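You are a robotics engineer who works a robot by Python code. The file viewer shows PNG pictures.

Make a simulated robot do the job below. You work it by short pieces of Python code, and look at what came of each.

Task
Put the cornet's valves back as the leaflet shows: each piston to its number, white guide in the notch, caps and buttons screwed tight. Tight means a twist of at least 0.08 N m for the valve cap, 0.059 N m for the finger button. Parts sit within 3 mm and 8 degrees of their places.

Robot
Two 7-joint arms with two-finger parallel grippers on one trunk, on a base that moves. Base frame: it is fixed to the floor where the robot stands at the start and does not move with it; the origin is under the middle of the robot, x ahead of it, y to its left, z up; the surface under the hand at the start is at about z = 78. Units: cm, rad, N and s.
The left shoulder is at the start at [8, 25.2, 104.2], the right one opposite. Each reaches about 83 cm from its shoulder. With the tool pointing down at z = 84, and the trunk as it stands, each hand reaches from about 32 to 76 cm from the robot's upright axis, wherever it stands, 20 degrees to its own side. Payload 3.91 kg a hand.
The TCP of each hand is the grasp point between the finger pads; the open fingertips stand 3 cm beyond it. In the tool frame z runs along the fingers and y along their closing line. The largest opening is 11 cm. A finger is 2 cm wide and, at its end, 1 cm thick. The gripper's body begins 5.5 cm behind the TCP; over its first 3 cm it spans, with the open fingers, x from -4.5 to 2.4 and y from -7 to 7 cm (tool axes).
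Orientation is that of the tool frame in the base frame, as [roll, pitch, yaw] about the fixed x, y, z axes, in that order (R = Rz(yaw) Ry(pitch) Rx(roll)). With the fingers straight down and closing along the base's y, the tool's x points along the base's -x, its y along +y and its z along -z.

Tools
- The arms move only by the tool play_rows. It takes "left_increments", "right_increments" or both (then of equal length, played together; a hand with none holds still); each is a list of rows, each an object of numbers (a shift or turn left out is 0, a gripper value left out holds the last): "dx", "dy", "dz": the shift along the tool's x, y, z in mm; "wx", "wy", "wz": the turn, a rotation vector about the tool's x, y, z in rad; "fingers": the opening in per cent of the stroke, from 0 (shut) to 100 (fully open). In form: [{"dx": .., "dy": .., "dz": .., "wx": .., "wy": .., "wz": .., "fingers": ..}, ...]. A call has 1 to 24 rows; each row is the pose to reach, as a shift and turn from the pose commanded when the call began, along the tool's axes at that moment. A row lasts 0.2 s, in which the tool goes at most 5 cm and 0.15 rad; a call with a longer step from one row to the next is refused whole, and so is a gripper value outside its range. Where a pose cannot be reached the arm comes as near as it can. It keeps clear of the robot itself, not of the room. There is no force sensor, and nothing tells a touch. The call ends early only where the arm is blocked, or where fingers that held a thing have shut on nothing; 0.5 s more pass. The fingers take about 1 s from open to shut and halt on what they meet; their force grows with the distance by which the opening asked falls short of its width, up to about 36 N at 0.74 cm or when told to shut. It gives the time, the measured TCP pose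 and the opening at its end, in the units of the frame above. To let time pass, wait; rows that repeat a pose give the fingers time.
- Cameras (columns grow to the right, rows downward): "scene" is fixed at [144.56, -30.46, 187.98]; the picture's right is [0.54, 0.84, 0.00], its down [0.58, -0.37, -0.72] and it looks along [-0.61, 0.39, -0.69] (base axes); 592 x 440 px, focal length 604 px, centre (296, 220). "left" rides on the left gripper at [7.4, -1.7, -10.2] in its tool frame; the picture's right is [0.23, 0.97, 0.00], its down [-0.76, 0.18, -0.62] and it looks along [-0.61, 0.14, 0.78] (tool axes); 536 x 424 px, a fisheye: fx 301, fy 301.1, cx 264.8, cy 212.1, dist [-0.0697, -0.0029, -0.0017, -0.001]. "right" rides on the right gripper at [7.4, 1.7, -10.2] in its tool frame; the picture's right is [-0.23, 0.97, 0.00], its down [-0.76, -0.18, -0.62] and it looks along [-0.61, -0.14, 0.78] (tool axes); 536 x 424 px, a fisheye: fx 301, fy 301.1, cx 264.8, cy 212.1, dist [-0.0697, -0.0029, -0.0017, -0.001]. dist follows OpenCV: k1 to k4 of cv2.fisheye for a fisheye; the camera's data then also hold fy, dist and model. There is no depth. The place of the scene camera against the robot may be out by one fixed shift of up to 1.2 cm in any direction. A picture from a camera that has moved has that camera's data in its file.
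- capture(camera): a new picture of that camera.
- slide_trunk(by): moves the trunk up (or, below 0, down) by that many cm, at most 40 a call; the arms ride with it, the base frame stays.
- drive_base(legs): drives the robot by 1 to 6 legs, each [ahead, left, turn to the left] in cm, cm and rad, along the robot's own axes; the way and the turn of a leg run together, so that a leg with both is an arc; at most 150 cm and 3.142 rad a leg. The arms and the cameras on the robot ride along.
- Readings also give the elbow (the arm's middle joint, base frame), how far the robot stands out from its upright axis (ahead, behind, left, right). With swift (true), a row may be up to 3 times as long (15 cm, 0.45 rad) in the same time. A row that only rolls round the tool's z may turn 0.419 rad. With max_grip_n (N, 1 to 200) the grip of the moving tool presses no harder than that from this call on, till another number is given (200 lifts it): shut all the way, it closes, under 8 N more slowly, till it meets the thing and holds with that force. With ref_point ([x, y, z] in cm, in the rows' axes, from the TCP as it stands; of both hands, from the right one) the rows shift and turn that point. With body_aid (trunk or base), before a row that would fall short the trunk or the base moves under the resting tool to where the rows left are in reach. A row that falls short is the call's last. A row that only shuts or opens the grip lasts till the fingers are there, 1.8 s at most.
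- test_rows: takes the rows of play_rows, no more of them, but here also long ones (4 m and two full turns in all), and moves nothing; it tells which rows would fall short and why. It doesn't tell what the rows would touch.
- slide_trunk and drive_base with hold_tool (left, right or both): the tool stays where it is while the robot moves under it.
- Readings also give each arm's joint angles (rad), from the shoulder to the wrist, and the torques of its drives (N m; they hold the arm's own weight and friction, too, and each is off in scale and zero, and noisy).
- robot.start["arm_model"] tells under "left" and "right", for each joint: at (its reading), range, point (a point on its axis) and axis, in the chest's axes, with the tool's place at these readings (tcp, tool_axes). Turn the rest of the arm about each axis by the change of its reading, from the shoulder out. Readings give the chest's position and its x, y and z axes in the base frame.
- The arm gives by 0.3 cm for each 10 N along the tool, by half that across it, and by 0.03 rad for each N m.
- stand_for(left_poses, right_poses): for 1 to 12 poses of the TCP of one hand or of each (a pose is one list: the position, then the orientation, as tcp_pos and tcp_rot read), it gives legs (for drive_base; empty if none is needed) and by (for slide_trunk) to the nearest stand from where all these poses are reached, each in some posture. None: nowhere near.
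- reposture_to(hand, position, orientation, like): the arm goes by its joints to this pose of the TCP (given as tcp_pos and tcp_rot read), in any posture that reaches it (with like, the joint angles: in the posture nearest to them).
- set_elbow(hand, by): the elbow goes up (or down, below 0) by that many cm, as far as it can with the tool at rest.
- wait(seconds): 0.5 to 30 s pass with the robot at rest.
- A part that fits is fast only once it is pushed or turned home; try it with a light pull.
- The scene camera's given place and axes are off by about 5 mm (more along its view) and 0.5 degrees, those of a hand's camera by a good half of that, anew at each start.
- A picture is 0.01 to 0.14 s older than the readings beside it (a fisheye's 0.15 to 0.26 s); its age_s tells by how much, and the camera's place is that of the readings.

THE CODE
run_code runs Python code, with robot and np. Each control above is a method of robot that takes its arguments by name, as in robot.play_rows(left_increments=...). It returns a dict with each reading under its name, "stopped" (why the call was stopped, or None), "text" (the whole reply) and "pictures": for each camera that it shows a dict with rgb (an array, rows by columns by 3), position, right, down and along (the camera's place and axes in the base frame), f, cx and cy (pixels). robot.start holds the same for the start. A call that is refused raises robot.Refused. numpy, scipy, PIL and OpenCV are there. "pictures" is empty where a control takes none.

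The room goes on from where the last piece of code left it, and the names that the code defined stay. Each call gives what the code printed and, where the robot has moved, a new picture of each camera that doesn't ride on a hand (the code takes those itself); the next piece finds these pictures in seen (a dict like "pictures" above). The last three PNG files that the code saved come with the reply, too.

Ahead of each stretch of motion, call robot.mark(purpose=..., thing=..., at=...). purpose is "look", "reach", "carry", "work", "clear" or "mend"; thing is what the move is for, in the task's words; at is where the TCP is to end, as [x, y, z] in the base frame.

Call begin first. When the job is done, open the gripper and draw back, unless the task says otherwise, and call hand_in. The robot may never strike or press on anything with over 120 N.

Request:
begin()

```text
The code runs in /workdir/runs/start0.
clock: 0.0
left_tcp_pos: [41.81, 45.55, 119.54]
left_tcp_rot: [-3.141, 0.0, -3.141]
left_finger_gap: 10.99
left_joint angles: [0.457, 2.293, 0.483, 1.429, 2.279, -1.901, 0.211]
left_joint torques: [8.88, 10.55, 5.43, -3.08, -0.11, -0.05, -0.17]
left_elbow: [13.52, 49.35, 126.8]
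right_tcp_pos: [36.53, 0.89, 120.27]
right_tcp_rot: [-3.141, 0.0, 3.141]
right_finger_gap: 10.99
right_joint angles: [2.779, 0.117, -1.206, 1.44, -0.946, 2.011, -1.557]
right_joint torques: [14.48, 4.46, 5.34, -0.84, -0.16, 0.02, 0.03]
right_elbow: [34.62, -26.41, 124.57]
trunk travel left (down, up): [-30.3, 21.1]
robot x, y, heading: [0.18, -0.32, -0.002]
stands out: [46.3, 31.5, 56.9, 33.3]
chest position: [6.3, 0.06, 105.29]
chest axes: [[0.8345, 0.0, -0.551], [0.0, 1.0, 0.0], [0.551, 0.0, 0.8345]]
at 0 s; pictures: scene
```

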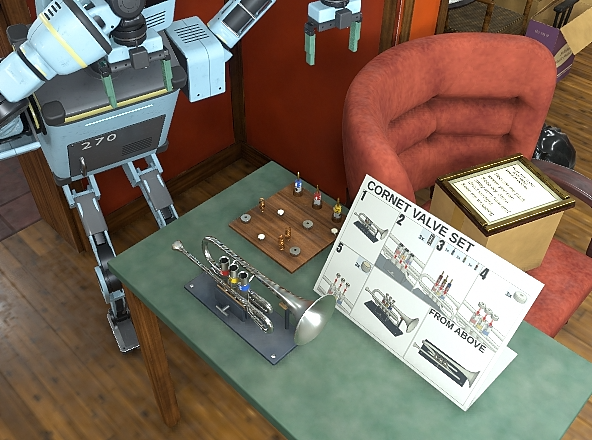

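```python
from PIL import Image
import cv2, json
print(robot.start.keys())
print(robot.start['arm_model'])
def save(p,name,box=None,s=1):
    im=Image.fromarray(p['rgb'] if isinstance(p,dict) else p)
    if box: im=im.crop(box)
    im=im.resize((int(im.width*s),int(im.height*s)),Image.LANCZOS)
    im.save(name)
sc=robot.start['pictures']['scene']
print({k:v for k,v in sc.items() if k!='rgb'})
save(sc,'a.png',(300,160,560,420),4)
save(sc,'b.png',(160,160,360,380),5)
pl=robot.capture(camera='left'); pr=robot.capture(camera='right')
print(pl.keys())
pl=pl['pictures']['left'];pr=pr['pictures']['right']
print({k:v for k,v in pl.items() if k!='rgb'})
save(np.hstack([pl['rgb'],pr['rgb']]),'c.png',None,1.6)
```

```text
dict_keys(['stopped', 'text', 'clock', 'left_tcp_pos', 'left_tcp_rot', 'left_finger_gap', 'left_joint angles', 'left_joint torques', 'left_elbow', 'right_tcp_pos', 'right_tcp_rot', 'right_finger_gap', 'right_joint angles', 'right_joint torques', 'right_elbow', 'trunk travel left (down, up)', 'robot x, y, heading', 'stands out', 'chest position', 'chest axes', 'pictures', 'arm_model'])
{'left': {'at': [0.45658, 2.29284, 0.48398, 1.42942, 2.27992, -1.90101, 0.21171], 'range': [[-1.15192, 2.96706], [-0.40143, 2.56563], [-2.56563, 2.56563], [0.03491, 2.51327], [-2.86234, 2.86234], [-2.00713, 2.00713], [-3.00197, 3.00197]], 'point': [[2.0, 18.2, 0.0], [2.0, 25.2, 0.0], [-0.91, 32.69, 5.92], [-5.77, 49.25, 21.85], [-1.08, 49.66, 30.99], [11.31, 45.51, 47.28], [14.34, 45.51, 42.69]], 'axis': [[0.0, -1.0, 0.0], [0.8976, 0.0, 0.4408], [0.2913, -0.7505, -0.5932], [0.7105, 0.585, -0.3912], [-0.5932, 0.1987, -0.7802], [-0.1753, -0.9777, -0.1157], [-0.551, 0.0, 0.8345]], 'slides': [False, False, False, False, False, False, False], 'tcp': [21.78, 45.51, 31.43], 'tool_axes': [[-0.8345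, 0.0, -0.551], [0.0, 1.0, 0.0], [0.551, 0.0, -0.8345]]}, 'right': {'at': [2.77926, 0.11624, -1.20672, 1.43937, -0.94667, 2.00992, -1.55666], 'range': [[-1.15192, 2.96706], [-0.40143, 2.56563], [-2.56563, 2.56563], [0.03491, 2.51327], [-2.86234, 2.86234], [-2.00713, 2.00713], [-3.00197, 3.00197]], 'point': [[2.0, -18.2, 0.0], [2.0, -25.2, 0.0], [5.52, -26.36, 9.27], [12.83, -26.28, 31.59], [11.58, -18.09, 37.68], [6.44, 0.81, 44.93], [9.48, 0.81, 40.35]], 'axis': [[0.0, -1.0, 0.0], [0.9351, 0.0, -0.3545], [0.3521, -0.116, 0.9288], [-0.8884, -0.3537, 0.2926], [-0.2459, 0.9049, 0.3473], [-0.8337, -0.0147, -0.552], [0.552, 0.0001, -0.8338]], 'slides': [False, False, False, False, False, False, False], 'tcp': [16.93, 0.82, 29.09], 'tool_axes': [[-0.8338, -0.0005, -0.552], [-0.0005, 1.0, -0.0002], [0.552, 0.0001, -0.8338]]}}
{'position': array([144.56, -30.46, 187.98]), 'right': array([0.5369, 0.8437, 0.    ]), 'down': array([ 0.584 , -0.3716, -0.7217]), 'along': array([-0.6088,  0.3874, -0.6922]), 'f': 604.4, 'cx': 296.0, 'cy': 220.0, 'age_s': 0.04}
dict_keys(['stopped', 'text', 'taken', 'pictures'])
{'position': array([ 34.49,  43.74, 129.72]), 'right': array([-2.281e-01,  9.736e-01, -5.000e-04]), 'down': array([0.7606, 0.1784, 0.6243]), 'along': array([ 0.6079,  0.1421, -0.7812]), 'f': 301.0, 'cx': 264.8, 'cy': 212.1, 'fy': 301.1, 'dist': array([-0.0697, -0.0029, -0.0017, -0.001 ]), 'model': 'fisheye', 'age_s': 0.221}
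at 0 s; pictures: a.png, b.png, c.png
```

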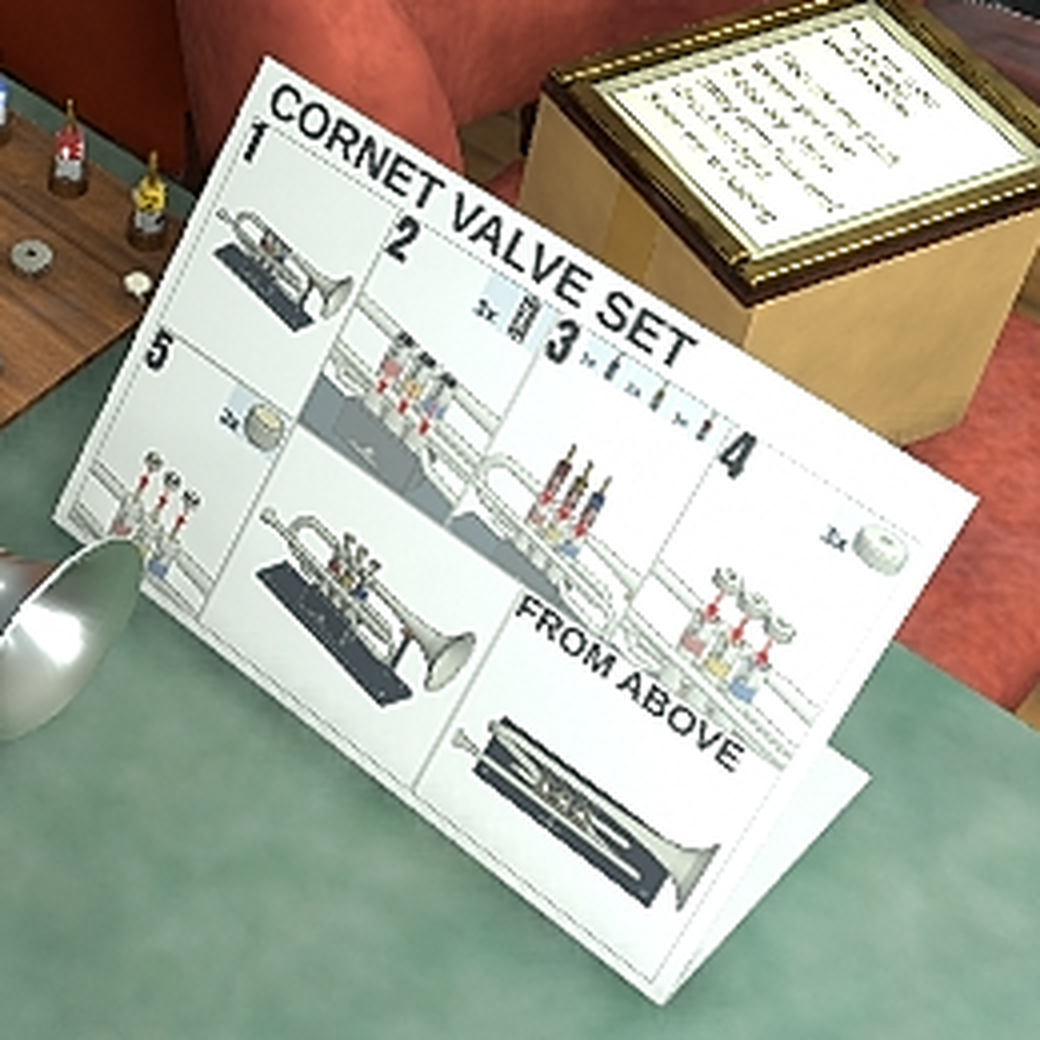

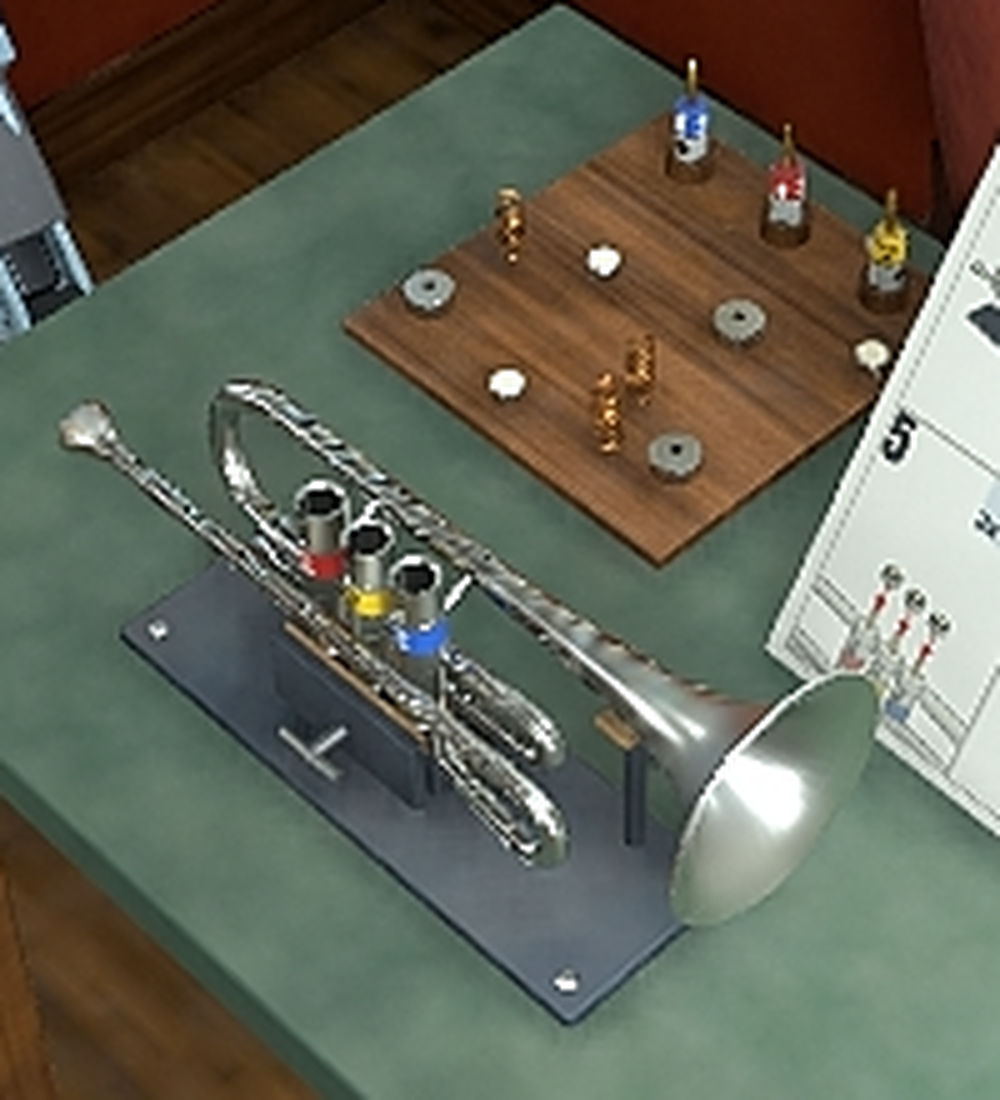

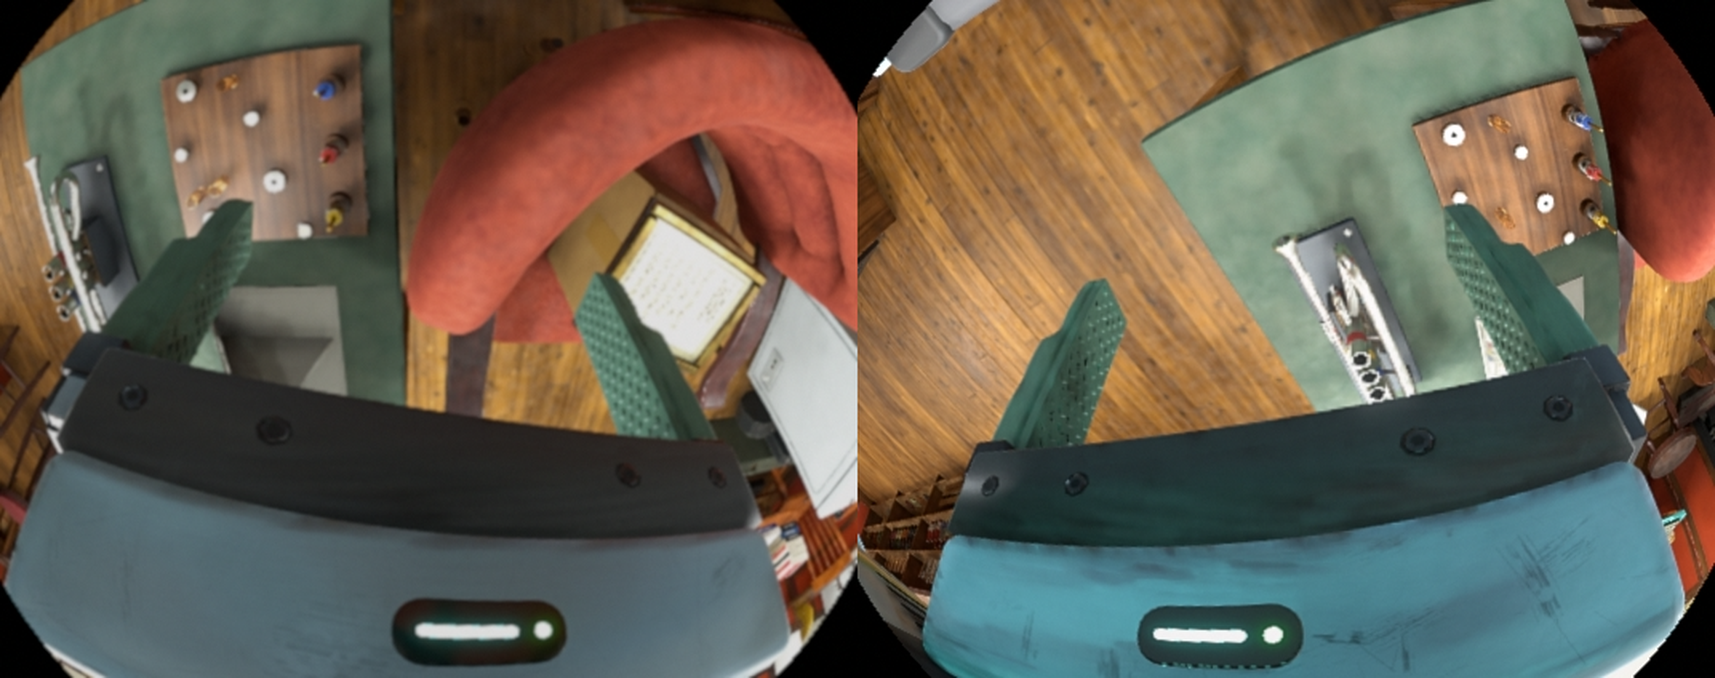

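```python
from scipy.spatial.transform import Rotation as Rot
def ray(p,u,v):
    if p.get('model')=='fisheye':
        K=np.array([[p['f'],0,p['cx']],[0,p['fy'],p['cy']],[0,0,1.]])
        xd=(u-p['cx'])/p['f']; yd=(v-p['cy'])/p['fy']; td=np.hypot(xd,yd); t=td; k=p['dist']
        for i in range(20):
            f=t*(1+k[0]*t**2+k[1]*t**4+k[2]*t**6+k[3]*t**8)-td
            t-=f/(1+3*k[0]*t**2+5*k[1]*t**4+7*k[2]*t**6+9*k[3]*t**8)
        d=np.array([np.sin(t)*xd/max(td,1e-9),np.sin(t)*yd/max(td,1e-9),np.cos(t)])
    else:
        d=np.array([(u-p['cx'])/p['f'],(v-p['cy'])/p['f'],1.])
    w=d[0]*np.array(p['right'])+d[1]*np.array(p['down'])+d[2]*np.array(p['along'])
    return np.array(p['position'],float),w/np.linalg.norm(w)
def proj(p,X):
    X=np.atleast_2d(np.array(X,float))-p['position']
    c=np.stack([X@p['right'],X@p['down'],X@p['along']],1)
    if p.get('model')=='fisheye':
        r=np.hypot(c[:,0],c[:,1]); t=np.arctan2(r,c[:,2]); k=p['dist']
        td=t*(1+k[0]*t**2+k[1]*t**4+k[2]*t**6+k[3]*t**8)
        o=np.stack([p['cx']+p['f']*td*c[:,0]/np.maximum(r,1e-9),p['cy']+p['fy']*td*c[:,1]/np.maximum(r,1e-9)],1)
    else:
        o=np.stack([p['cx']+p['f']*c[:,0]/c[:,2],p['cy']+p['f']*c[:,1]/c[:,2]],1)
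    return o if len(o)>1 else o[0]
def onz(p,u,v,z):
    o,d=ray(p,u,v); return o+d*(z-o[2])/d[2]
def tri(obs):
    A=np.zeros((3,3));b=np.zeros(3)
    for p,u,v in obs:
        o,d=ray(p,u,v);M=np.eye(3)-np.outer(d,d);A+=M;b+=M@o
    X=np.linalg.solve(A,b)
    return X,[np.round(proj(p,X)-[u,v],1) for p,u,v in obs]
from PIL import ImageDraw
def zoom(p,name,box,s,step=10,marks=None):
    a=p['rgb'] if isinstance(p,dict) else p
    x0,y0,x1,y1=box
    im=Image.fromarray(a).crop(box).resize((int((x1-x0)*s),int((y1-y0)*s)),Image.BICUBIC)
    d=ImageDraw.Draw(im)
    for x in range((x0//step+1)*step,x1,step):
        X=(x-x0+.5)*s; d.line([X,0,X,8],fill='yellow'); d.text((X+2,8),str(x),fill='yellow')
    for y in range((y0//step+1)*step,y1,step):
        Y=(y-y0+.5)*s; d.line([0,Y,8,Y],fill='yellow'); d.text((10,Y-5),str(y),fill='yellow')
    if marks is not None:
        for m in marks:
            X=(m[0]-x0+.5)*s;Y=(m[1]-y0+.5)*s
            d.ellipse([X-1.2,Y-1.2,X+1.2,Y+1.2],fill='magenta')
    if name: im.save(name)
    return im
np.set_printoptions(precision=3,suppress=True)
ims=[robot.capture(camera='scene')['pictures']['scene']['rgb'].astype(float) for i in range(8)]
print(np.std(ims,0).mean())
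sca=dict(sc);sca['rgb']=np.mean(ims,0).astype(np.uint8)
src=np.float32([[366.3,173.6],[544.5,284.2],[465.3,410.8],[312.5,289.3]]);dst=np.float32([[0,0],[1500,0],[1500,1050],[0,1050]])
H=cv2.getPerspectiveTransform(src,dst)
Image.fromarray(cv2.warpPerspective(sca['rgb'],H,(1500,1050),flags=cv2.INTER_LANCZOS4)).save('a.png')
zoom(pl,'b.png',(0,10,250,220),5)
zoom(pr,'c.png',(250,30,500,260),5)
```

```text
0.6781509049461896
at 0 s; pictures: a.png, b.png, c.png
```

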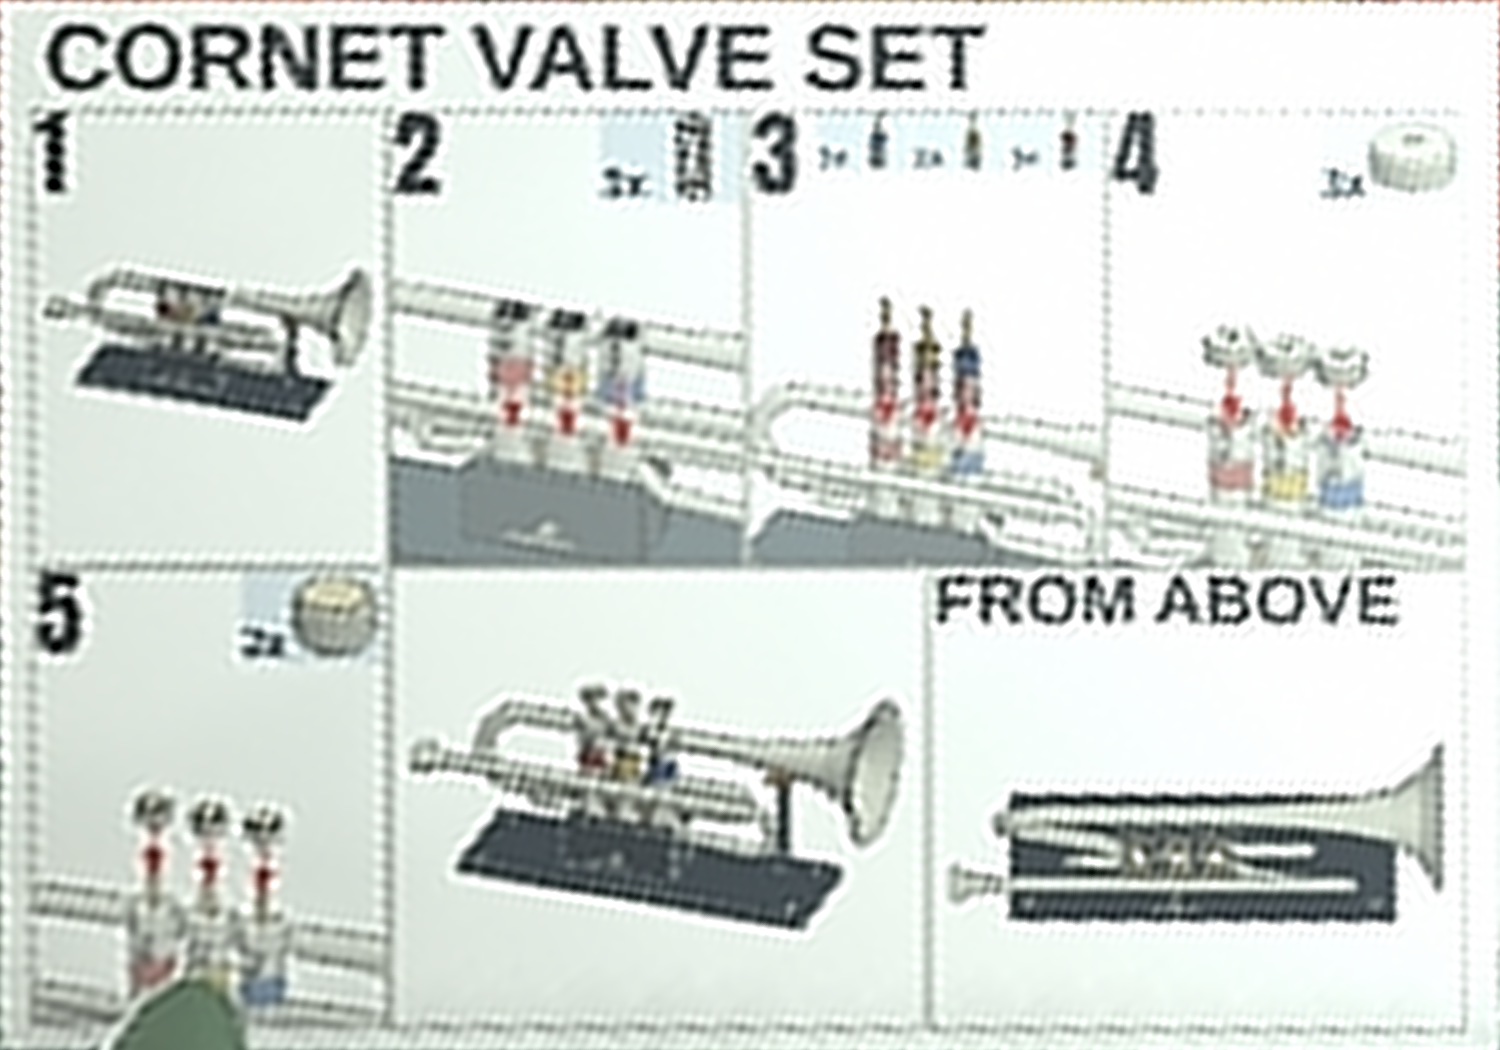

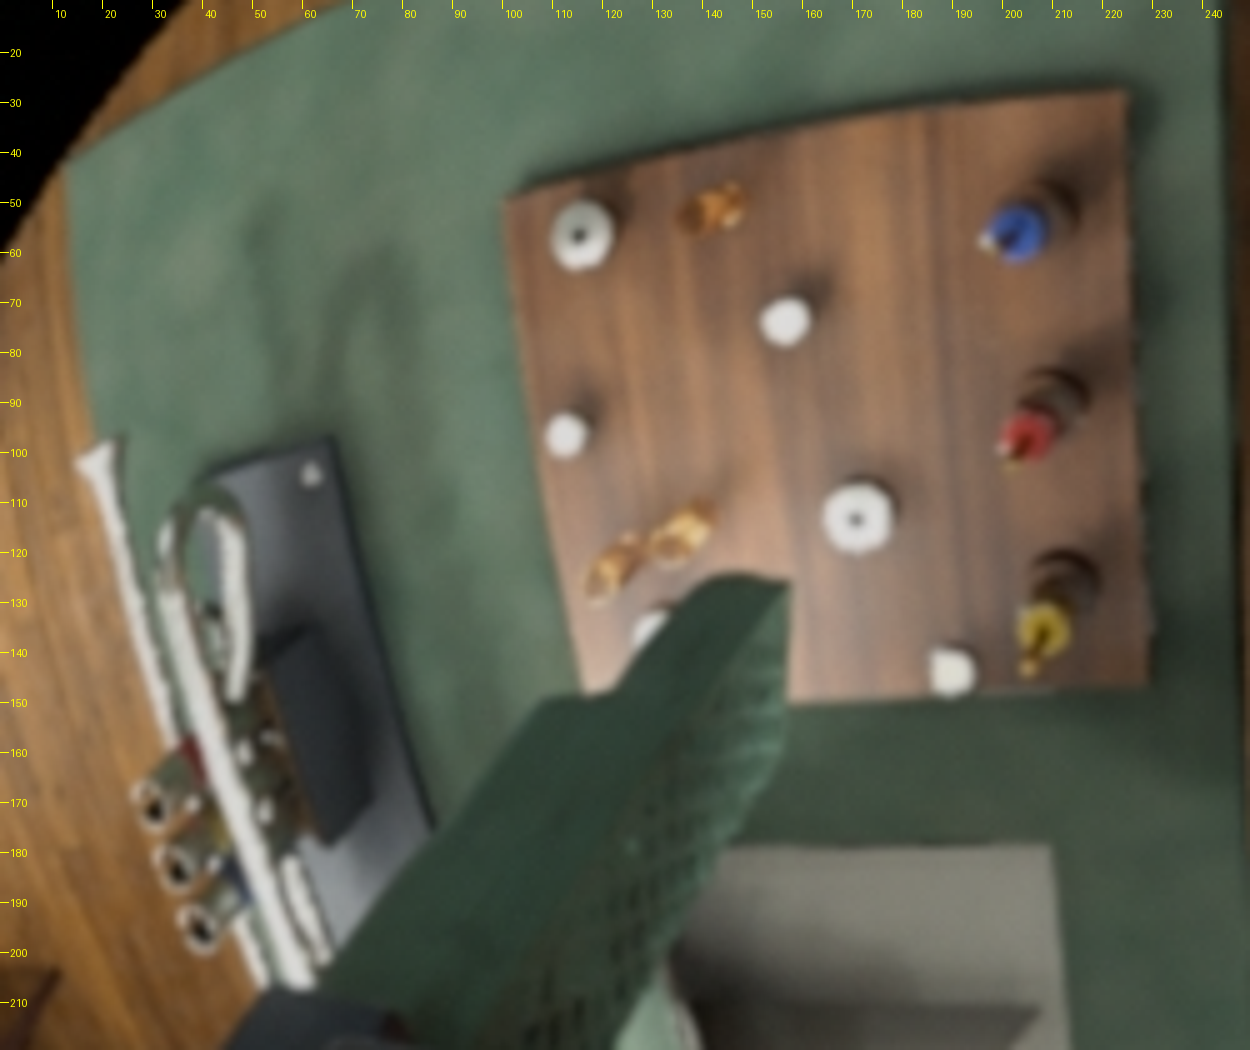

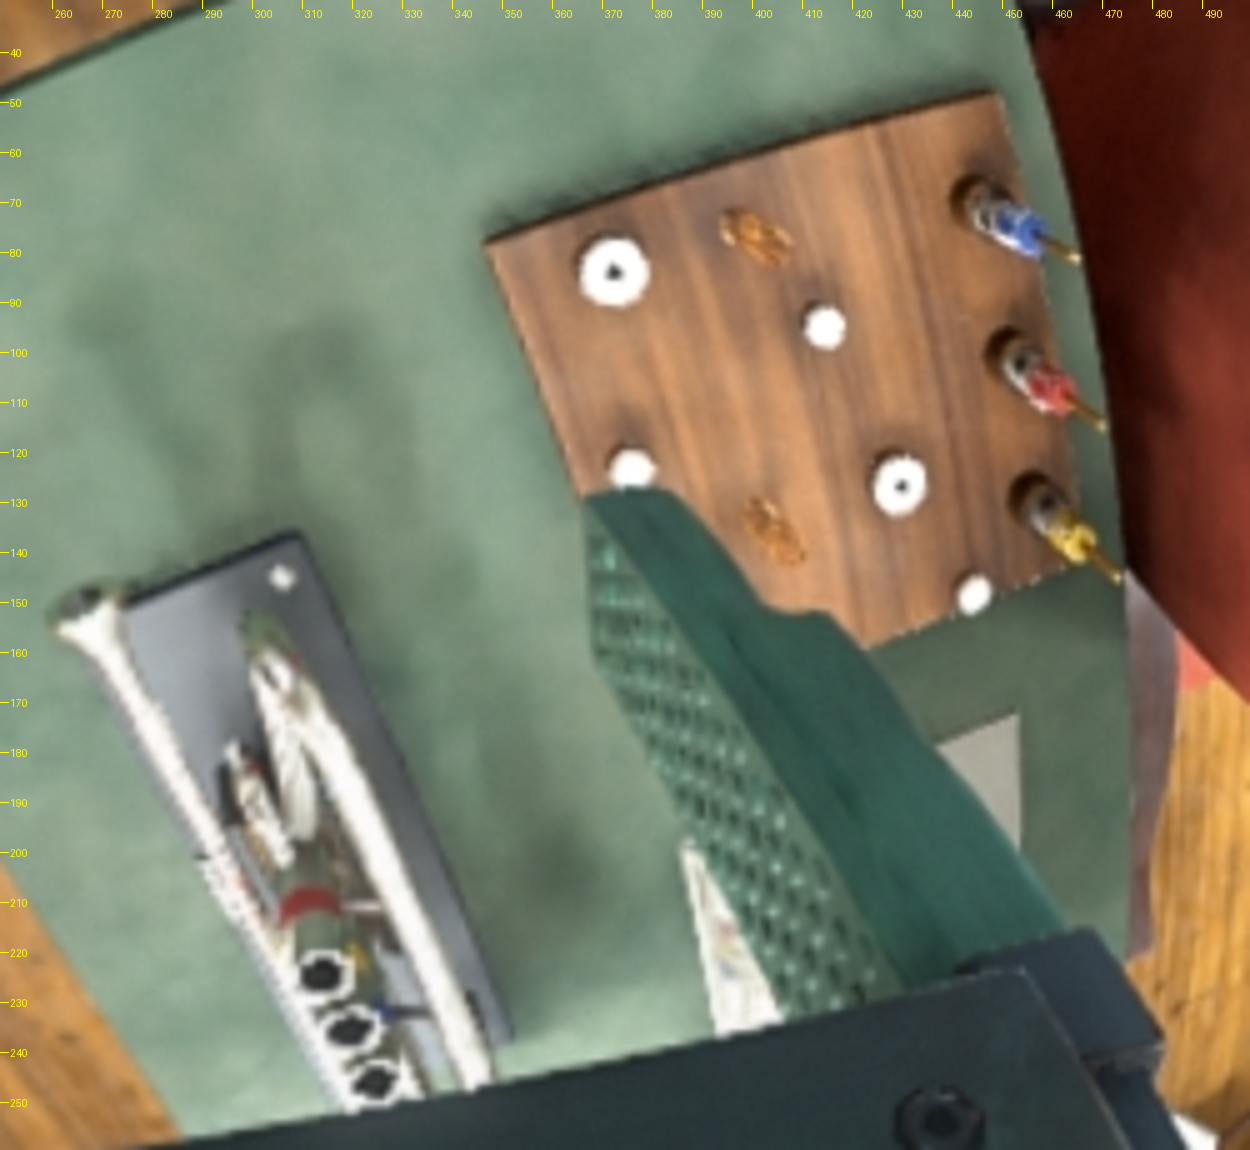

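```python
def S(u,v): return (160+u/5-.5,160+v/5-.5)
def L(u,v): return (u/5-.5,10+v/5-.5)
def Rr(u,v): return (250+u/5-.5,30+v/5-.5)
obs0={
'capA':((429,287),(580,235),(614,272)),
'capB':((740,317),(857,519),(902,486)),
'capC':((675,451),None,None),
'btnA':((603,259),(785,322),(825,327)),
'btnB':((507,381),(565,436),(633,470)),
'btnC':((872,352),(953,673),(975,595)),
'blueTip':((692,62),(988,242),(1075,258)),
'redTip':((787,127),(1011,464),(1101,425)),
'yelTip':((893,191),(1028,667),(1117,577)),
'c1':((321,497),(153,810),(323,974)),
'c2':((369,537),(177,872),(352,1029)),
'c3':((416,576),(201,930),(376,1082)),
'bd1':((345,324),(503,200),(485,243)),
'bd2':(None,(1127,90),(998,92)),
'sprA':((510,195),(697,217),(772,247)),
'sprB':((640,343),(668,545),(787,547)),
'sprC':((606,380),(603,583),None),
'screw':(None,(311,474),(282,577)),
}
P0={}
for k,(a,b,c) in obs0.items():
    o=[]
    if a:o.append((sc,*S(*a)))
    if b:o.append((pl,*L(*b)))
    if c:o.append((pr,*Rr(*c)))
    if len(o)>1:
        X,e=tri(o);P0[k]=X;print(k,X,e, tri(o[1:])[0] if len(o)==3 else '')
print(onz(sc,*S(675,451),80.5))
for k,uv in dict(l1=(465.3,410.8),l2=(312.5,289.3),l3=(517,354),t1=(108,263),t2=(272,160)).items(): print(k,onz(sc,*uv,78))
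zoom(sca,'a.png',(210,245,265,305),18,5)
zoom(sca,'b.png',(285,165,350,245),14,5)
zoom(sca,'c.png',(230,190,310,265),14,5)
```

```text
capA [43.97  18.793 81.604] [array([1.8, 2. ]), array([-3.6, -2.3]), array([ 2.7, -0.3])] [44.613 18.804 79.914]
capB [53.956 30.96  81.469] [array([1.1, 1.6]), array([-2.9, -2.3]), array([2.6, 0.2])] [54.786 31.188 79.918]
btnA [46.837 27.353 81.585] [array([1.6, 1.8]), array([-3.5, -2.5]), array([2.8, 0. ])] [47.546 27.557 79.901]
btnB [51.828 18.825 81.587] [array([1.9, 1.8]), array([-3.4, -2.3]), array([ 2.5, -0. ])] [52.692 18.837 79.944]
btnC [59.498 35.181 81.406] [array([1. , 1.5]), array([-2.8, -2.1]), array([2.5, 0.2])] [60.51  35.519 79.807]
blueTip [42.224 35.423 87.876] [array([0.6, 1.9]), array([-2.9, -1.7]), array([ 3. , -0.1])] [42.665 35.649 86.57 ]
redTip [48.963 37.056 87.642] [array([1.3, 1.7]), array([-3.6, -2.4]), array([ 2.7, -0. ])] [49.686 37.463 86.19 ]
yelTip [55.683 38.693 87.587] [array([0.6, 1.6]), array([-2.6, -1.9]), array([2.6, 0.2])] [56.487 39.029 86.271]
c1 [63.406  3.675 92.668] [array([2.9, 2. ]), array([-3.4, -2.7]), array([2.1, 0.6])] [64.711  3.345 91.291]
c2 [66.33   4.37  92.545] [array([2.7, 1.8]), array([-3.1, -2.6]), array([1.9, 0.6])] [67.624  4.082 91.279]
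c3 [69.201  5.001 92.485] [array([2.6, 1.7]), array([-3.1, -2.2]), array([1.9, 0.3])] [70.56   4.713 91.239]
bd1 [42.781 14.473 80.261] [array([1.8, 2. ]), array([-3.2, -2.3]), array([ 2.6, -0.1])] [43.376 14.374 78.567]
bd2 [37.84  37.78  78.519] [array([ 0.2, -0.4]), array([-0. ,  0.3])] 
sprA [42.719 24.348 84.068] [array([1.6, 2.6]), array([-4.5, -2.5]), array([ 3.9, -0.5])] [43.437 24.453 82.047]
sprB [54.859 24.475 83.74 ] [array([1.1, 1.8]), array([-3. , -2.4]), array([3. , 0.3])] [55.756 24.533 82.186]
sprC [56.398 22.114 84.272] [array([3. , 0.3]), array([-2.9, -2.3])] 
screw [55.395  4.701 78.819] [array([ 0.2, -0.6]), array([0.1, 0.7])] 
[58.679 23.755 80.5  ]
l1 [111.8    30.078  78.   ]
l2 [69.743 21.741 78.   ]
l3 [108.037  48.716  78.   ]
t1 [ 35.954 -15.886  78.   ]
t2 [22.61  38.799 78.   ]
at 0 s; pictures: a.png, b.png, c.png
```

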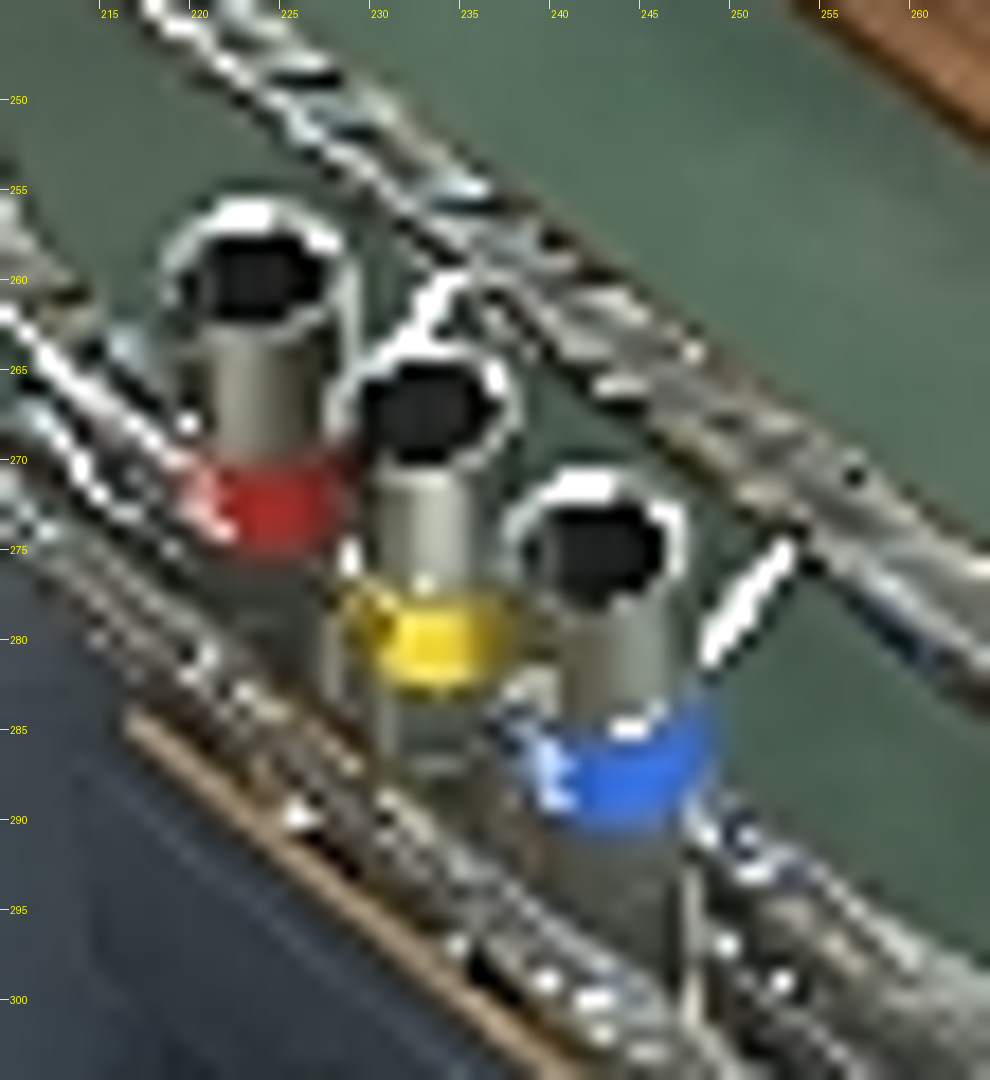

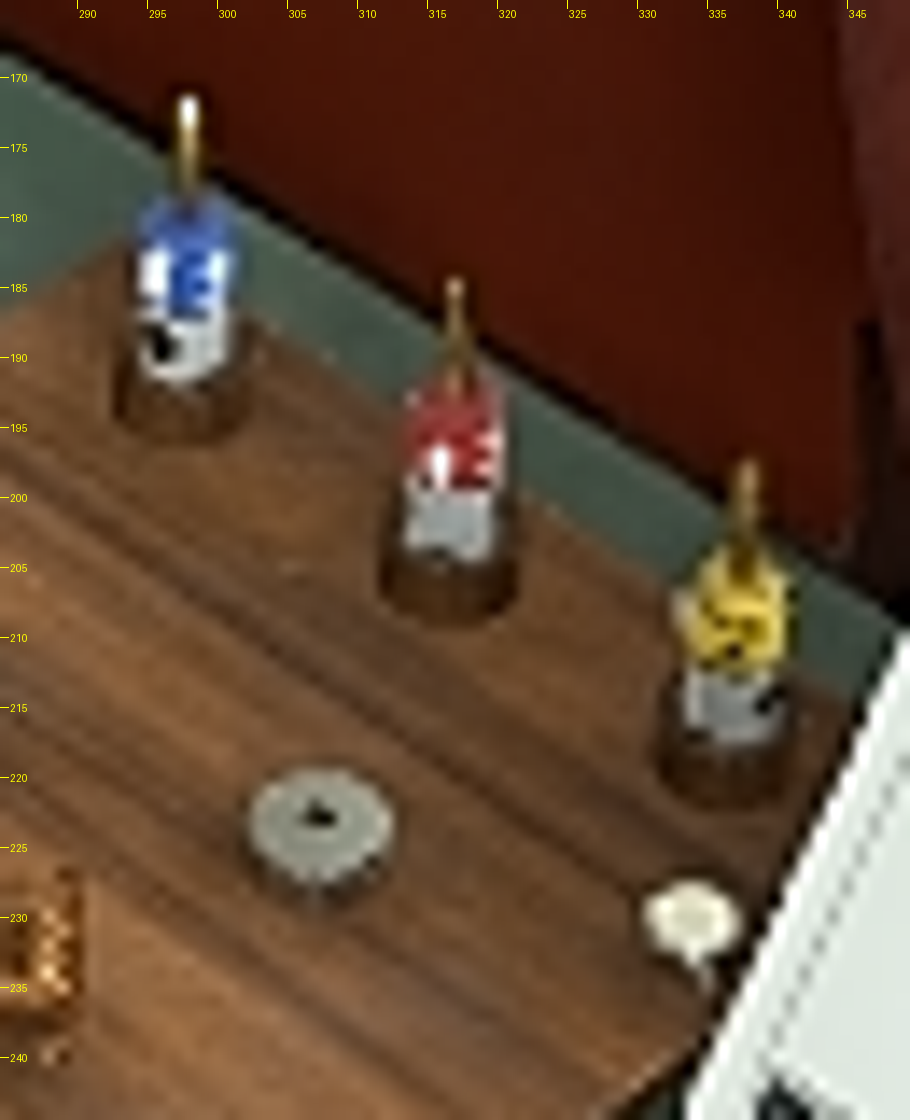

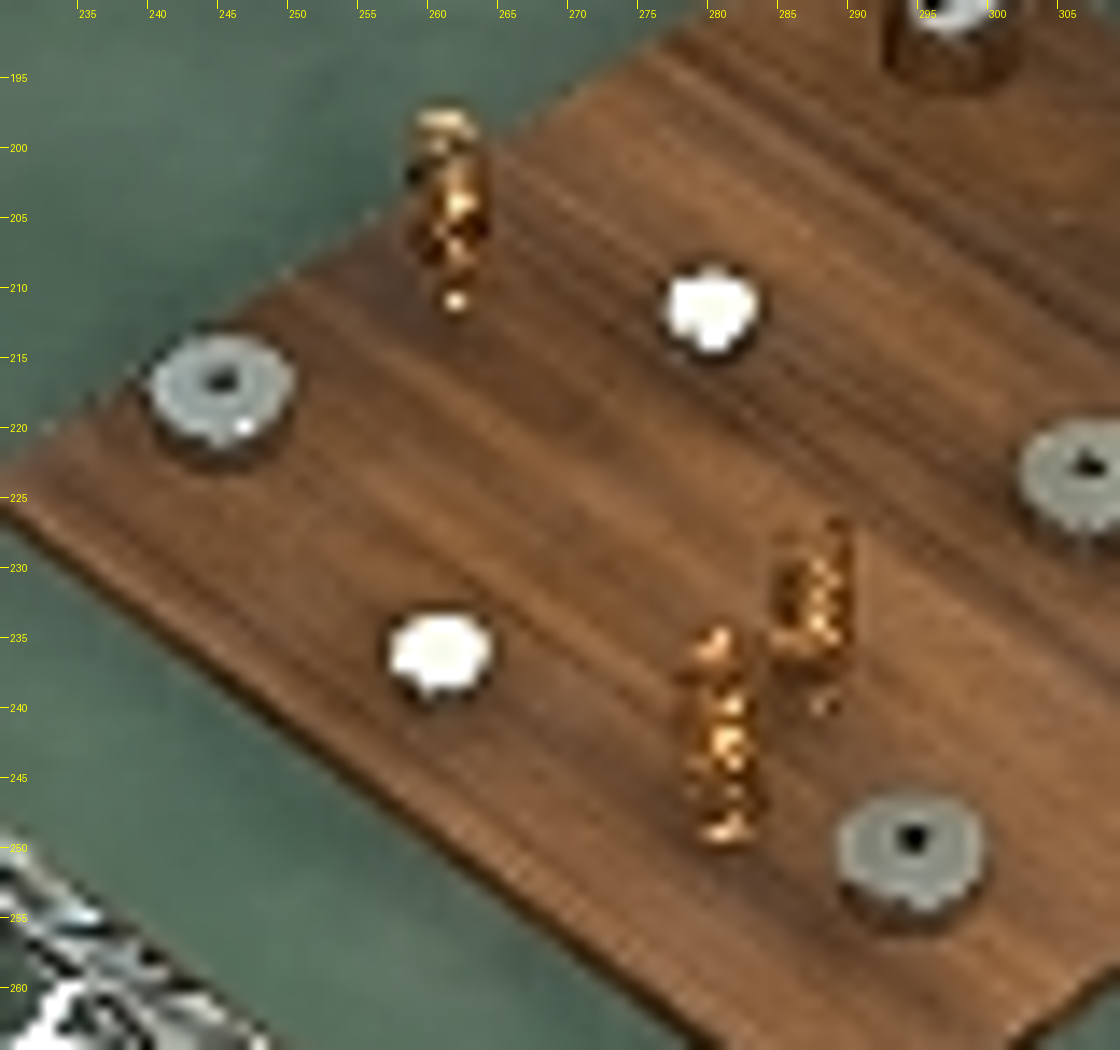

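```python
from scipy.optimize import least_squares
def corr(p,x):
    # x: rotvec (camera axes), shift (camera axes)
    R=np.stack([p['right'],p['down'],p['along']],1)
    U,_,Vt=np.linalg.svd(R);R=U@Vt
    R2=R@Rot.from_rotvec(x[:3]).as_matrix()
    q=dict(p);q['position']=np.array(p['position'])+R@np.array(x[3:6]);q['right'],q['down'],q['along']=R2.T
    return q
Q={};UV={}
for k,(a,b,c) in obs0.items():
    if a and b and c: Q[k]=tri([(pl,*L(*b)),(pr,*Rr(*c))])[0];UV[k]=S(*a)
f=lambda x:np.r_[np.concatenate([proj(corr(sc,x),Q[k])-UV[k] for k in Q]),x[:3]/0.01*.4,x[3:]/1.0*.4]
r=least_squares(f,np.zeros(6));xs=r.x;print(xs,np.abs(r.fun).max())
scc=corr(sc,xs)
print('capC',onz(scc,*S(675,451),79.9),'sprC',tri([(scc,*S(606,380)),(pl,*L(603,583))]))
for k,uv in dict(l1=(465.3,410.8),l2=(312.5,289.3),l3=(517,354),t1=(108,263),t2=(272,160)).items(): print(k,onz(scc,*uv,78))
l1=onz(scc,465.3,410.8,78);l2=onz(scc,312.5,289.3,78);e=(l1-l2)/np.linalg.norm(l1-l2)
o,d=ray(scc,366.3,173.6);print('top corner',o+d*((l2-o)@e)/(d@e))
print('foot',onz(pl,*L(1052,846),78.2),onz(pl,*L(730,848),78.2))
R0=np.diag([-1.,1,-1])
def RY(deg): return Rot.from_euler('z',deg,degrees=True).as_matrix()@R0
def Rm(rpy): return Rot.from_euler('xyz',rpy).as_matrix()
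cmd={h:[np.array(robot.start[h+'_tcp_pos'],float),R0.copy()] for h in('left','right')}
last=robot.start
def row(h,p,R,f=None):
    p0,Rc=cmd[h];d=Rc.T@(np.array(p)-p0)*10;w=Rot.from_matrix(Rc.T@R).as_rotvec()
    r=dict(dx=float(d[0]),dy=float(d[1]),dz=float(d[2]),wx=float(w[0]),wy=float(w[1]),wz=float(w[2]))
    if f is not None:r['fingers']=float(f)
    return r
t=robot.test_rows(left_increments=[row('left',[43.4,24.4,100],RY(13)),row('left',[43.4,24.4,84],RY(13)),row('left',[43.4,24.4,100],RY(13)),row('left',[70.6,4.7,104],RY(13)),row('left',[70.6,4.7,94],RY(13)),row('left',[70.6,4.7,94],RY(100)),row('left',[70.6,4.7,94],RY(-60))])
print(t['text'])
```

```text
[-0.002  0.    -0.015  0.895  1.65  -0.736] 1.710994436193488
capC [61.085 23.469 79.9  ] sprC (array([57.541, 21.839, 82.588]), [array([0.5, 0.1]), array([-0.5, -0.4])])
l1 [114.04   30.281  78.   ]
l2 [72.511 21.35  78.   ]
l3 [110.054  48.897  78.   ]
t1 [ 39.941 -16.415  78.   ]
t2 [25.814 37.644 78.   ]
top corner [ 69.287  36.341 104.192]
foot [68.628 40.172 78.2  ] [71.596 26.027 78.2  ]
left hand would fall short: row 4, 5, 6, 7 (row 4: joint 2 at its end (1 is at the shoulder); short by 20.9 cm and 0.0 rad; no clear posture reaches the last pose from here; it does with the base 10.0 cm ahead and 0.0 to the left; it does with the tool turned by [-0.14, -0.506, 0.0] rad about the base axes; with body_aid the robot looks for a place from which the rows are in reach)
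at 0 s; pictures: scene
```

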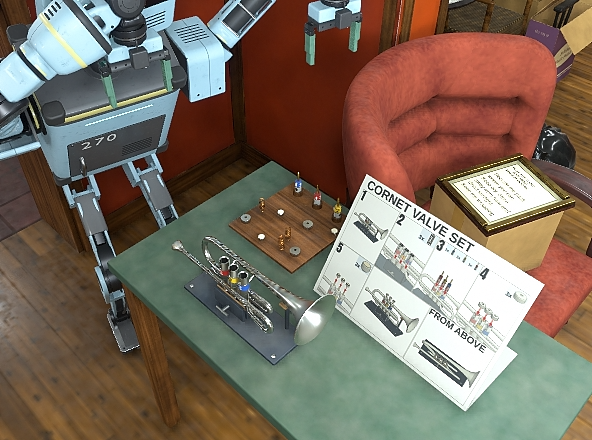

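```python
AM=robot.start['arm_model']
def fk(h,q,st=None,full=False):
    st=st or last;m=AM[h];R=np.eye(3);t=np.zeros(3);pts=[];axs=[]
    for i in range(7):
        a=np.array(m['axis'][i]);a=a/np.linalg.norm(a);p=np.array(m['point'][i]);pts.append(R@p+t);axs.append(R@a)
        Ri=Rot.from_rotvec(a*(q[i]-m['at'][i])).as_matrix()
        t=t+R@(p-Ri@p);R=R@Ri
    C=np.array(st['chest axes']).T;c=np.array(st['chest position'])
    P=C@(R@np.array(m['tcp'])+t)+c;RR=C@R@np.array(m['tool_axes']).T
    if full:return P,RR,np.array([C@p+c for p in pts]),np.array([C@a for a in axs])
    return P,RR
for h in('left','right'):print(fk(h,last[h+'_joint angles'],full=True))
def pose(p,y):return [*map(float,p),*map(float,Rot.from_matrix(RY(y)).as_euler('xyz'))]
ps=[pose([70.6,4.7,104],13),pose([70.6,4.7,94],13),pose([64.7,3.3,104],13),pose([42.7,35.6,85],13),pose([44.6,18.8,82],13),pose([56.5,39,85],13)]
print(robot.stand_for(left_poses=ps))
print(robot.stand_for(right_poses=ps))
```

```text
(array([ 41.792,  45.611, 119.519]), array([[-1.   , -0.001,  0.   ],
       [-0.001,  1.   ,  0.001],
       [-0.   ,  0.001, -1.   ]]), array([[  7.969,  18.26 , 104.188],
       [  7.969,  25.26 , 104.188],
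       [  8.8  ,  32.749, 110.733],
       [ 13.516,  49.308, 126.707],
       [ 22.466,  49.726, 131.75 ],
       [ 41.786,  45.593, 138.515],
       [ 41.786,  45.598, 133.015]]), array([[ 0.   , -1.   ,  0.   ],
       [ 0.992,  0.   , -0.126],
       [-0.084, -0.75 , -0.656],
       [ 0.377,  0.585, -0.718],
       [-0.925,  0.198, -0.324],
       [-0.209, -0.978, -0.001],
       [-0.   , -0.001,  1.   ]]))
(array([ 36.442,   0.837, 120.249]), array([[-1.   , -0.001,  0.001],
       [-0.001,  1.   , -0.   ],
       [-0.001, -0.   , -1.   ]]), array([[  7.969, -18.14 , 104.188],
       [  7.969, -25.14 , 104.188],
       [ 16.015, -26.308, 109.982],
       [ 34.416, -26.246, 124.577],
       [ 36.726, -18.059, 130.353],
       [ 36.426,   0.835, 139.248],
       [ 36.436,   0.832, 133.751]]), array([[ 0.   , -1.   ,  0.   ],
       [ 0.585,  0.   , -0.811],
       [ 0.806, -0.117,  0.581],
       [-0.58 , -0.354,  0.733],
       [-0.014,  0.905,  0.426],
       [-1.   , -0.015, -0.001],
       [ 0.001, -0.   , -1.   ]]))
{'stopped': None, 'text': 'legs: [[7.5, -7.5, 0.0], [0.0, 0.0, -0.262]]\nby: 10.0', 'legs': [[7.5, -7.5, 0.0], [0.0, 0.0, -0.262]], 'by': 10.0, 'pictures': {}}
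{'stopped': None, 'text': 'legs: [[7.5, 0.0, 0.0], [0.0, 0.0, 1.047]]\nby: 0.0', 'legs': [[7.5, 0.0, 0.0], [0.0, 0.0, 1.047]], 'by': 0.0, 'pictures': {}}
at 0 s; pictures: scene
```

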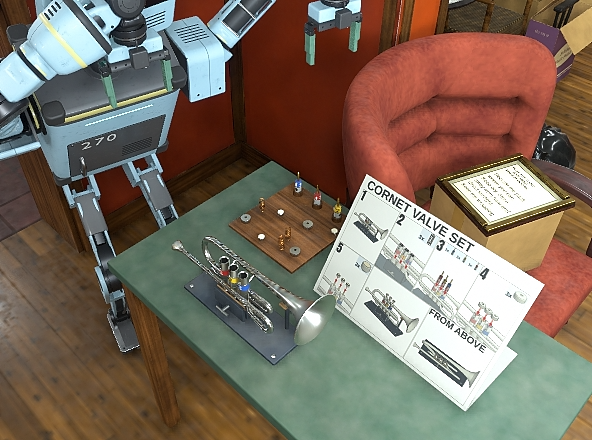

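```python
for k,uv in dict(leg=(172,425),wallcorner=(240,157),wall2=(150,213),wall3=(85,250),foot=(130,351),wallr=(335,192)).items(): print(k,onz(scc,*uv,0))
def stand(x,y,th,dz=0):
    Rz=Rot.from_euler('z',th).as_matrix()
    return {'chest axes':(Rz@np.array(robot.start['chest axes']).T).T,'chest position':Rz@np.array([6.3,0,105.29+dz])+[x,y,0]}
def ik(h,p,R,q0,st,wc=0.02):
    rg=np.array(AM[h]['range']);mid=rg.mean(1);half=(rg[:,1]-rg[:,0])/2
    def f(q):
        P,RR=fk(h,q,st);u=(q-mid)/half
        return np.r_[(P-p),30*Rot.from_matrix(RR@R.T).as_rotvec(),0.5*u[:6]**6]
    r=least_squares(f,np.clip(q0,rg[:,0]+.01,rg[:,1]-.01),bounds=(rg[:,0],rg[:,1]),max_nfev=60)
    q=r.x;return q,np.linalg.norm(r.fun[:6]),np.minimum(q-rg[:,0],rg[:,1]-q)
T=[[70.6,4.7,104],[70.6,4.7,94],[64.7,3.3,104],[42.7,35.6,87],[42.7,35.6,98],[44.6,18.8,82],[43.4,24.4,84],[56.5,39,87]]
for s in [(7.5,-7.5,-.262),(4,-12,-.3),(3,-16,-.25),(2,-8,-.4)]:
    print(s)
    for p in T:
        q,e,m=ik('left',np.array(p),RY(13),np.array(last['left_joint angles']),stand(*s))
        print(p,np.round(q,2),round(e,2),np.round(m[:6].min(),2),m[:6].argmin()+1,np.round(fk('left',q,stand(*s),True)[2][3]))
```

```text
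leg [ 43.984 -12.523   0.   ]
wallcorner [-70.609  73.861   0.   ]
wall2 [-55.458  19.997   0.   ]
wall3 [-48.207 -12.068   0.   ]
foot [  9.474 -13.967   0.   ]
wallr [-24.155  99.53    0.   ]
(7.5, -7.5, -0.262)
[70.6, 4.7, 104] [-0.44  2.45  1.27  1.37  1.96 -1.71  1.14] 0.02 0.11 2 [ 50.  27. 118.]
[70.6, 4.7, 94] [-0.61  2.38  1.26  1.51  1.84 -1.55  1.2 ] 0.01 0.18 2 [ 51.  28. 113.]
[64.7, 3.3, 104] [-0.36  2.39  1.24  1.63  2.03 -1.66  1.31] 0.01 0.17 2 [ 48.  29. 119.]
[42.7, 35.6, 87] [-0.79  0.99  1.53  2.37  1.58 -1.73  0.72] 0.01 0.14 4 [ 15.  47. 101.]
[42.7, 35.6, 98] [ 1.65  2.26 -0.86  2.28  2.   -1.59  0.63] 0.01 0.23 4 [ 13.  45. 115.]
[44.6, 18.8, 82] [ 0.42  1.93 -0.14  2.51  1.57 -1.1   1.43] 1.83 0.0 4 [ 34.  44. 115.]
[43.4, 24.4, 84] [-0.62  1.28  1.21  2.51  1.53 -1.66  1.16] 1.57 0.0 4 [ 24.  48. 101.]
[56.5, 39, 87] [-0.62  1.37  1.32  1.89  1.54 -1.7   0.61] 0.0 0.31 6 [ 27.  48. 102.]
(4, -12, -0.3)
[70.6, 4.7, 104] [-0.38  2.38  1.12  1.27  1.98 -1.69  0.97] 0.01 0.18 2 [ 46.  23. 118.]
[70.6, 4.7, 94] [-0.54  2.31  1.13  1.42  1.88 -1.52  1.04] 0.01 0.26 2 [ 47.  25. 114.]
[64.7, 3.3, 104] [-0.24  2.31  1.04  1.56  2.05 -1.64  1.14] 0.01 0.25 2 [ 44.  26. 120.]
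[42.7, 35.6, 87] [-0.79  0.99  1.53  2.18  1.55 -1.74  0.55] 0.01 0.27 6 [ 13.  42. 101.]
[42.7, 35.6, 98] [ 1.61  2.26 -0.93  2.09  1.96 -1.58  0.47] 0.0 0.31 2 [ 12.  40. 116.]
[44.6, 18.8, 82] [-0.55  1.33  1.07  2.45  1.44 -1.59  1.2 ] 0.03 0.06 4 [ 25.  42. 101.]
[43.4, 24.4, 84] [-0.68  1.16  1.3   2.41  1.5  -1.67  0.97] 0.02 0.1 4 [ 19.  43. 100.]
[56.5, 39, 87] [-0.61  1.38  1.32  1.66  1.51 -1.7   0.43] 0.0 0.31 6 [ 26.  42. 102.]
(3, -16, -0.25)
[70.6, 4.7, 104] [-0.42  2.42  1.15  1.16  1.96 -1.71  0.85] 0.02 0.15 2 [ 44.  20. 117.]
[70.6, 4.7, 94] [-0.58  2.33  1.16  1.31  1.87 -1.54  0.92] 0.01 0.23 2 [ 45.  22. 113.]
[64.7, 3.3, 104] [-0.27  2.33  1.05  1.48  2.03 -1.65  1.03] 0.01 0.24 2 [ 42.  23. 119.]
[42.7, 35.6, 87] [-0.76  1.09  1.5   2.03  1.53 -1.73  0.45] 0.01 0.27 6 [ 12.  39. 101.]
[42.7, 35.6, 98] [ 1.46  2.2  -0.86  1.95  1.97 -1.53  0.36] 0.0 0.36 2 [ 12.  37. 117.]
[44.6, 18.8, 82] [-0.54  1.35  1.06  2.34  1.45 -1.59  1.05] 0.01 0.17 4 [ 22.  39. 101.]
[43.4, 24.4, 84] [-0.66  1.2   1.29  2.29  1.5  -1.66  0.84] 0.01 0.22 4 [ 17.  40. 100.]
[56.5, 39, 87] [-0.48  1.49  1.17  1.48  1.52 -1.67  0.31] 0.0 0.34 6 [ 26.  39. 103.]
(2, -8, -0.4)
[70.6, 4.7, 104] [-0.33  2.35  1.04  1.26  2.   -1.68  1.  ] 0.01 0.21 2 [ 47.  24. 118.]
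[70.6, 4.7, 94] [-0.5   2.27  1.07  1.41  1.89 -1.51  1.07] 0.0 0.3 2 [ 48.  26. 114.]
[64.7, 3.3, 104] [-0.2   2.29  0.97  1.55  2.06 -1.63  1.18] 0.01 0.28 2 [ 45.  27. 120.]
[42.7, 35.6, 87] [-0.81  0.91  1.56  2.24  1.56 -1.74  0.64] 0.01 0.27 6 [ 14.  45. 101.]
[42.7, 35.6, 98] [ 1.72  2.31 -0.98  2.16  1.95 -1.62  0.57] 0.0 0.26 2 [ 13.  43. 114.]
[44.6, 18.8, 82] [-0.57  1.31  1.09  2.48  1.44 -1.6   1.3 ] 0.04 0.03 4 [ 27.  44. 100.]
[43.4, 24.4, 84] [-0.7   1.11  1.32  2.46  1.5  -1.67  1.07] 0.03 0.06 4 [ 21.  45. 100.]
[56.5, 39, 87] [-0.67  1.29  1.4   1.73  1.51 -1.72  0.51] 0.01 0.29 6 [ 26.  45. 102.]
at 0 s; pictures: none, as the robot has not moved
```

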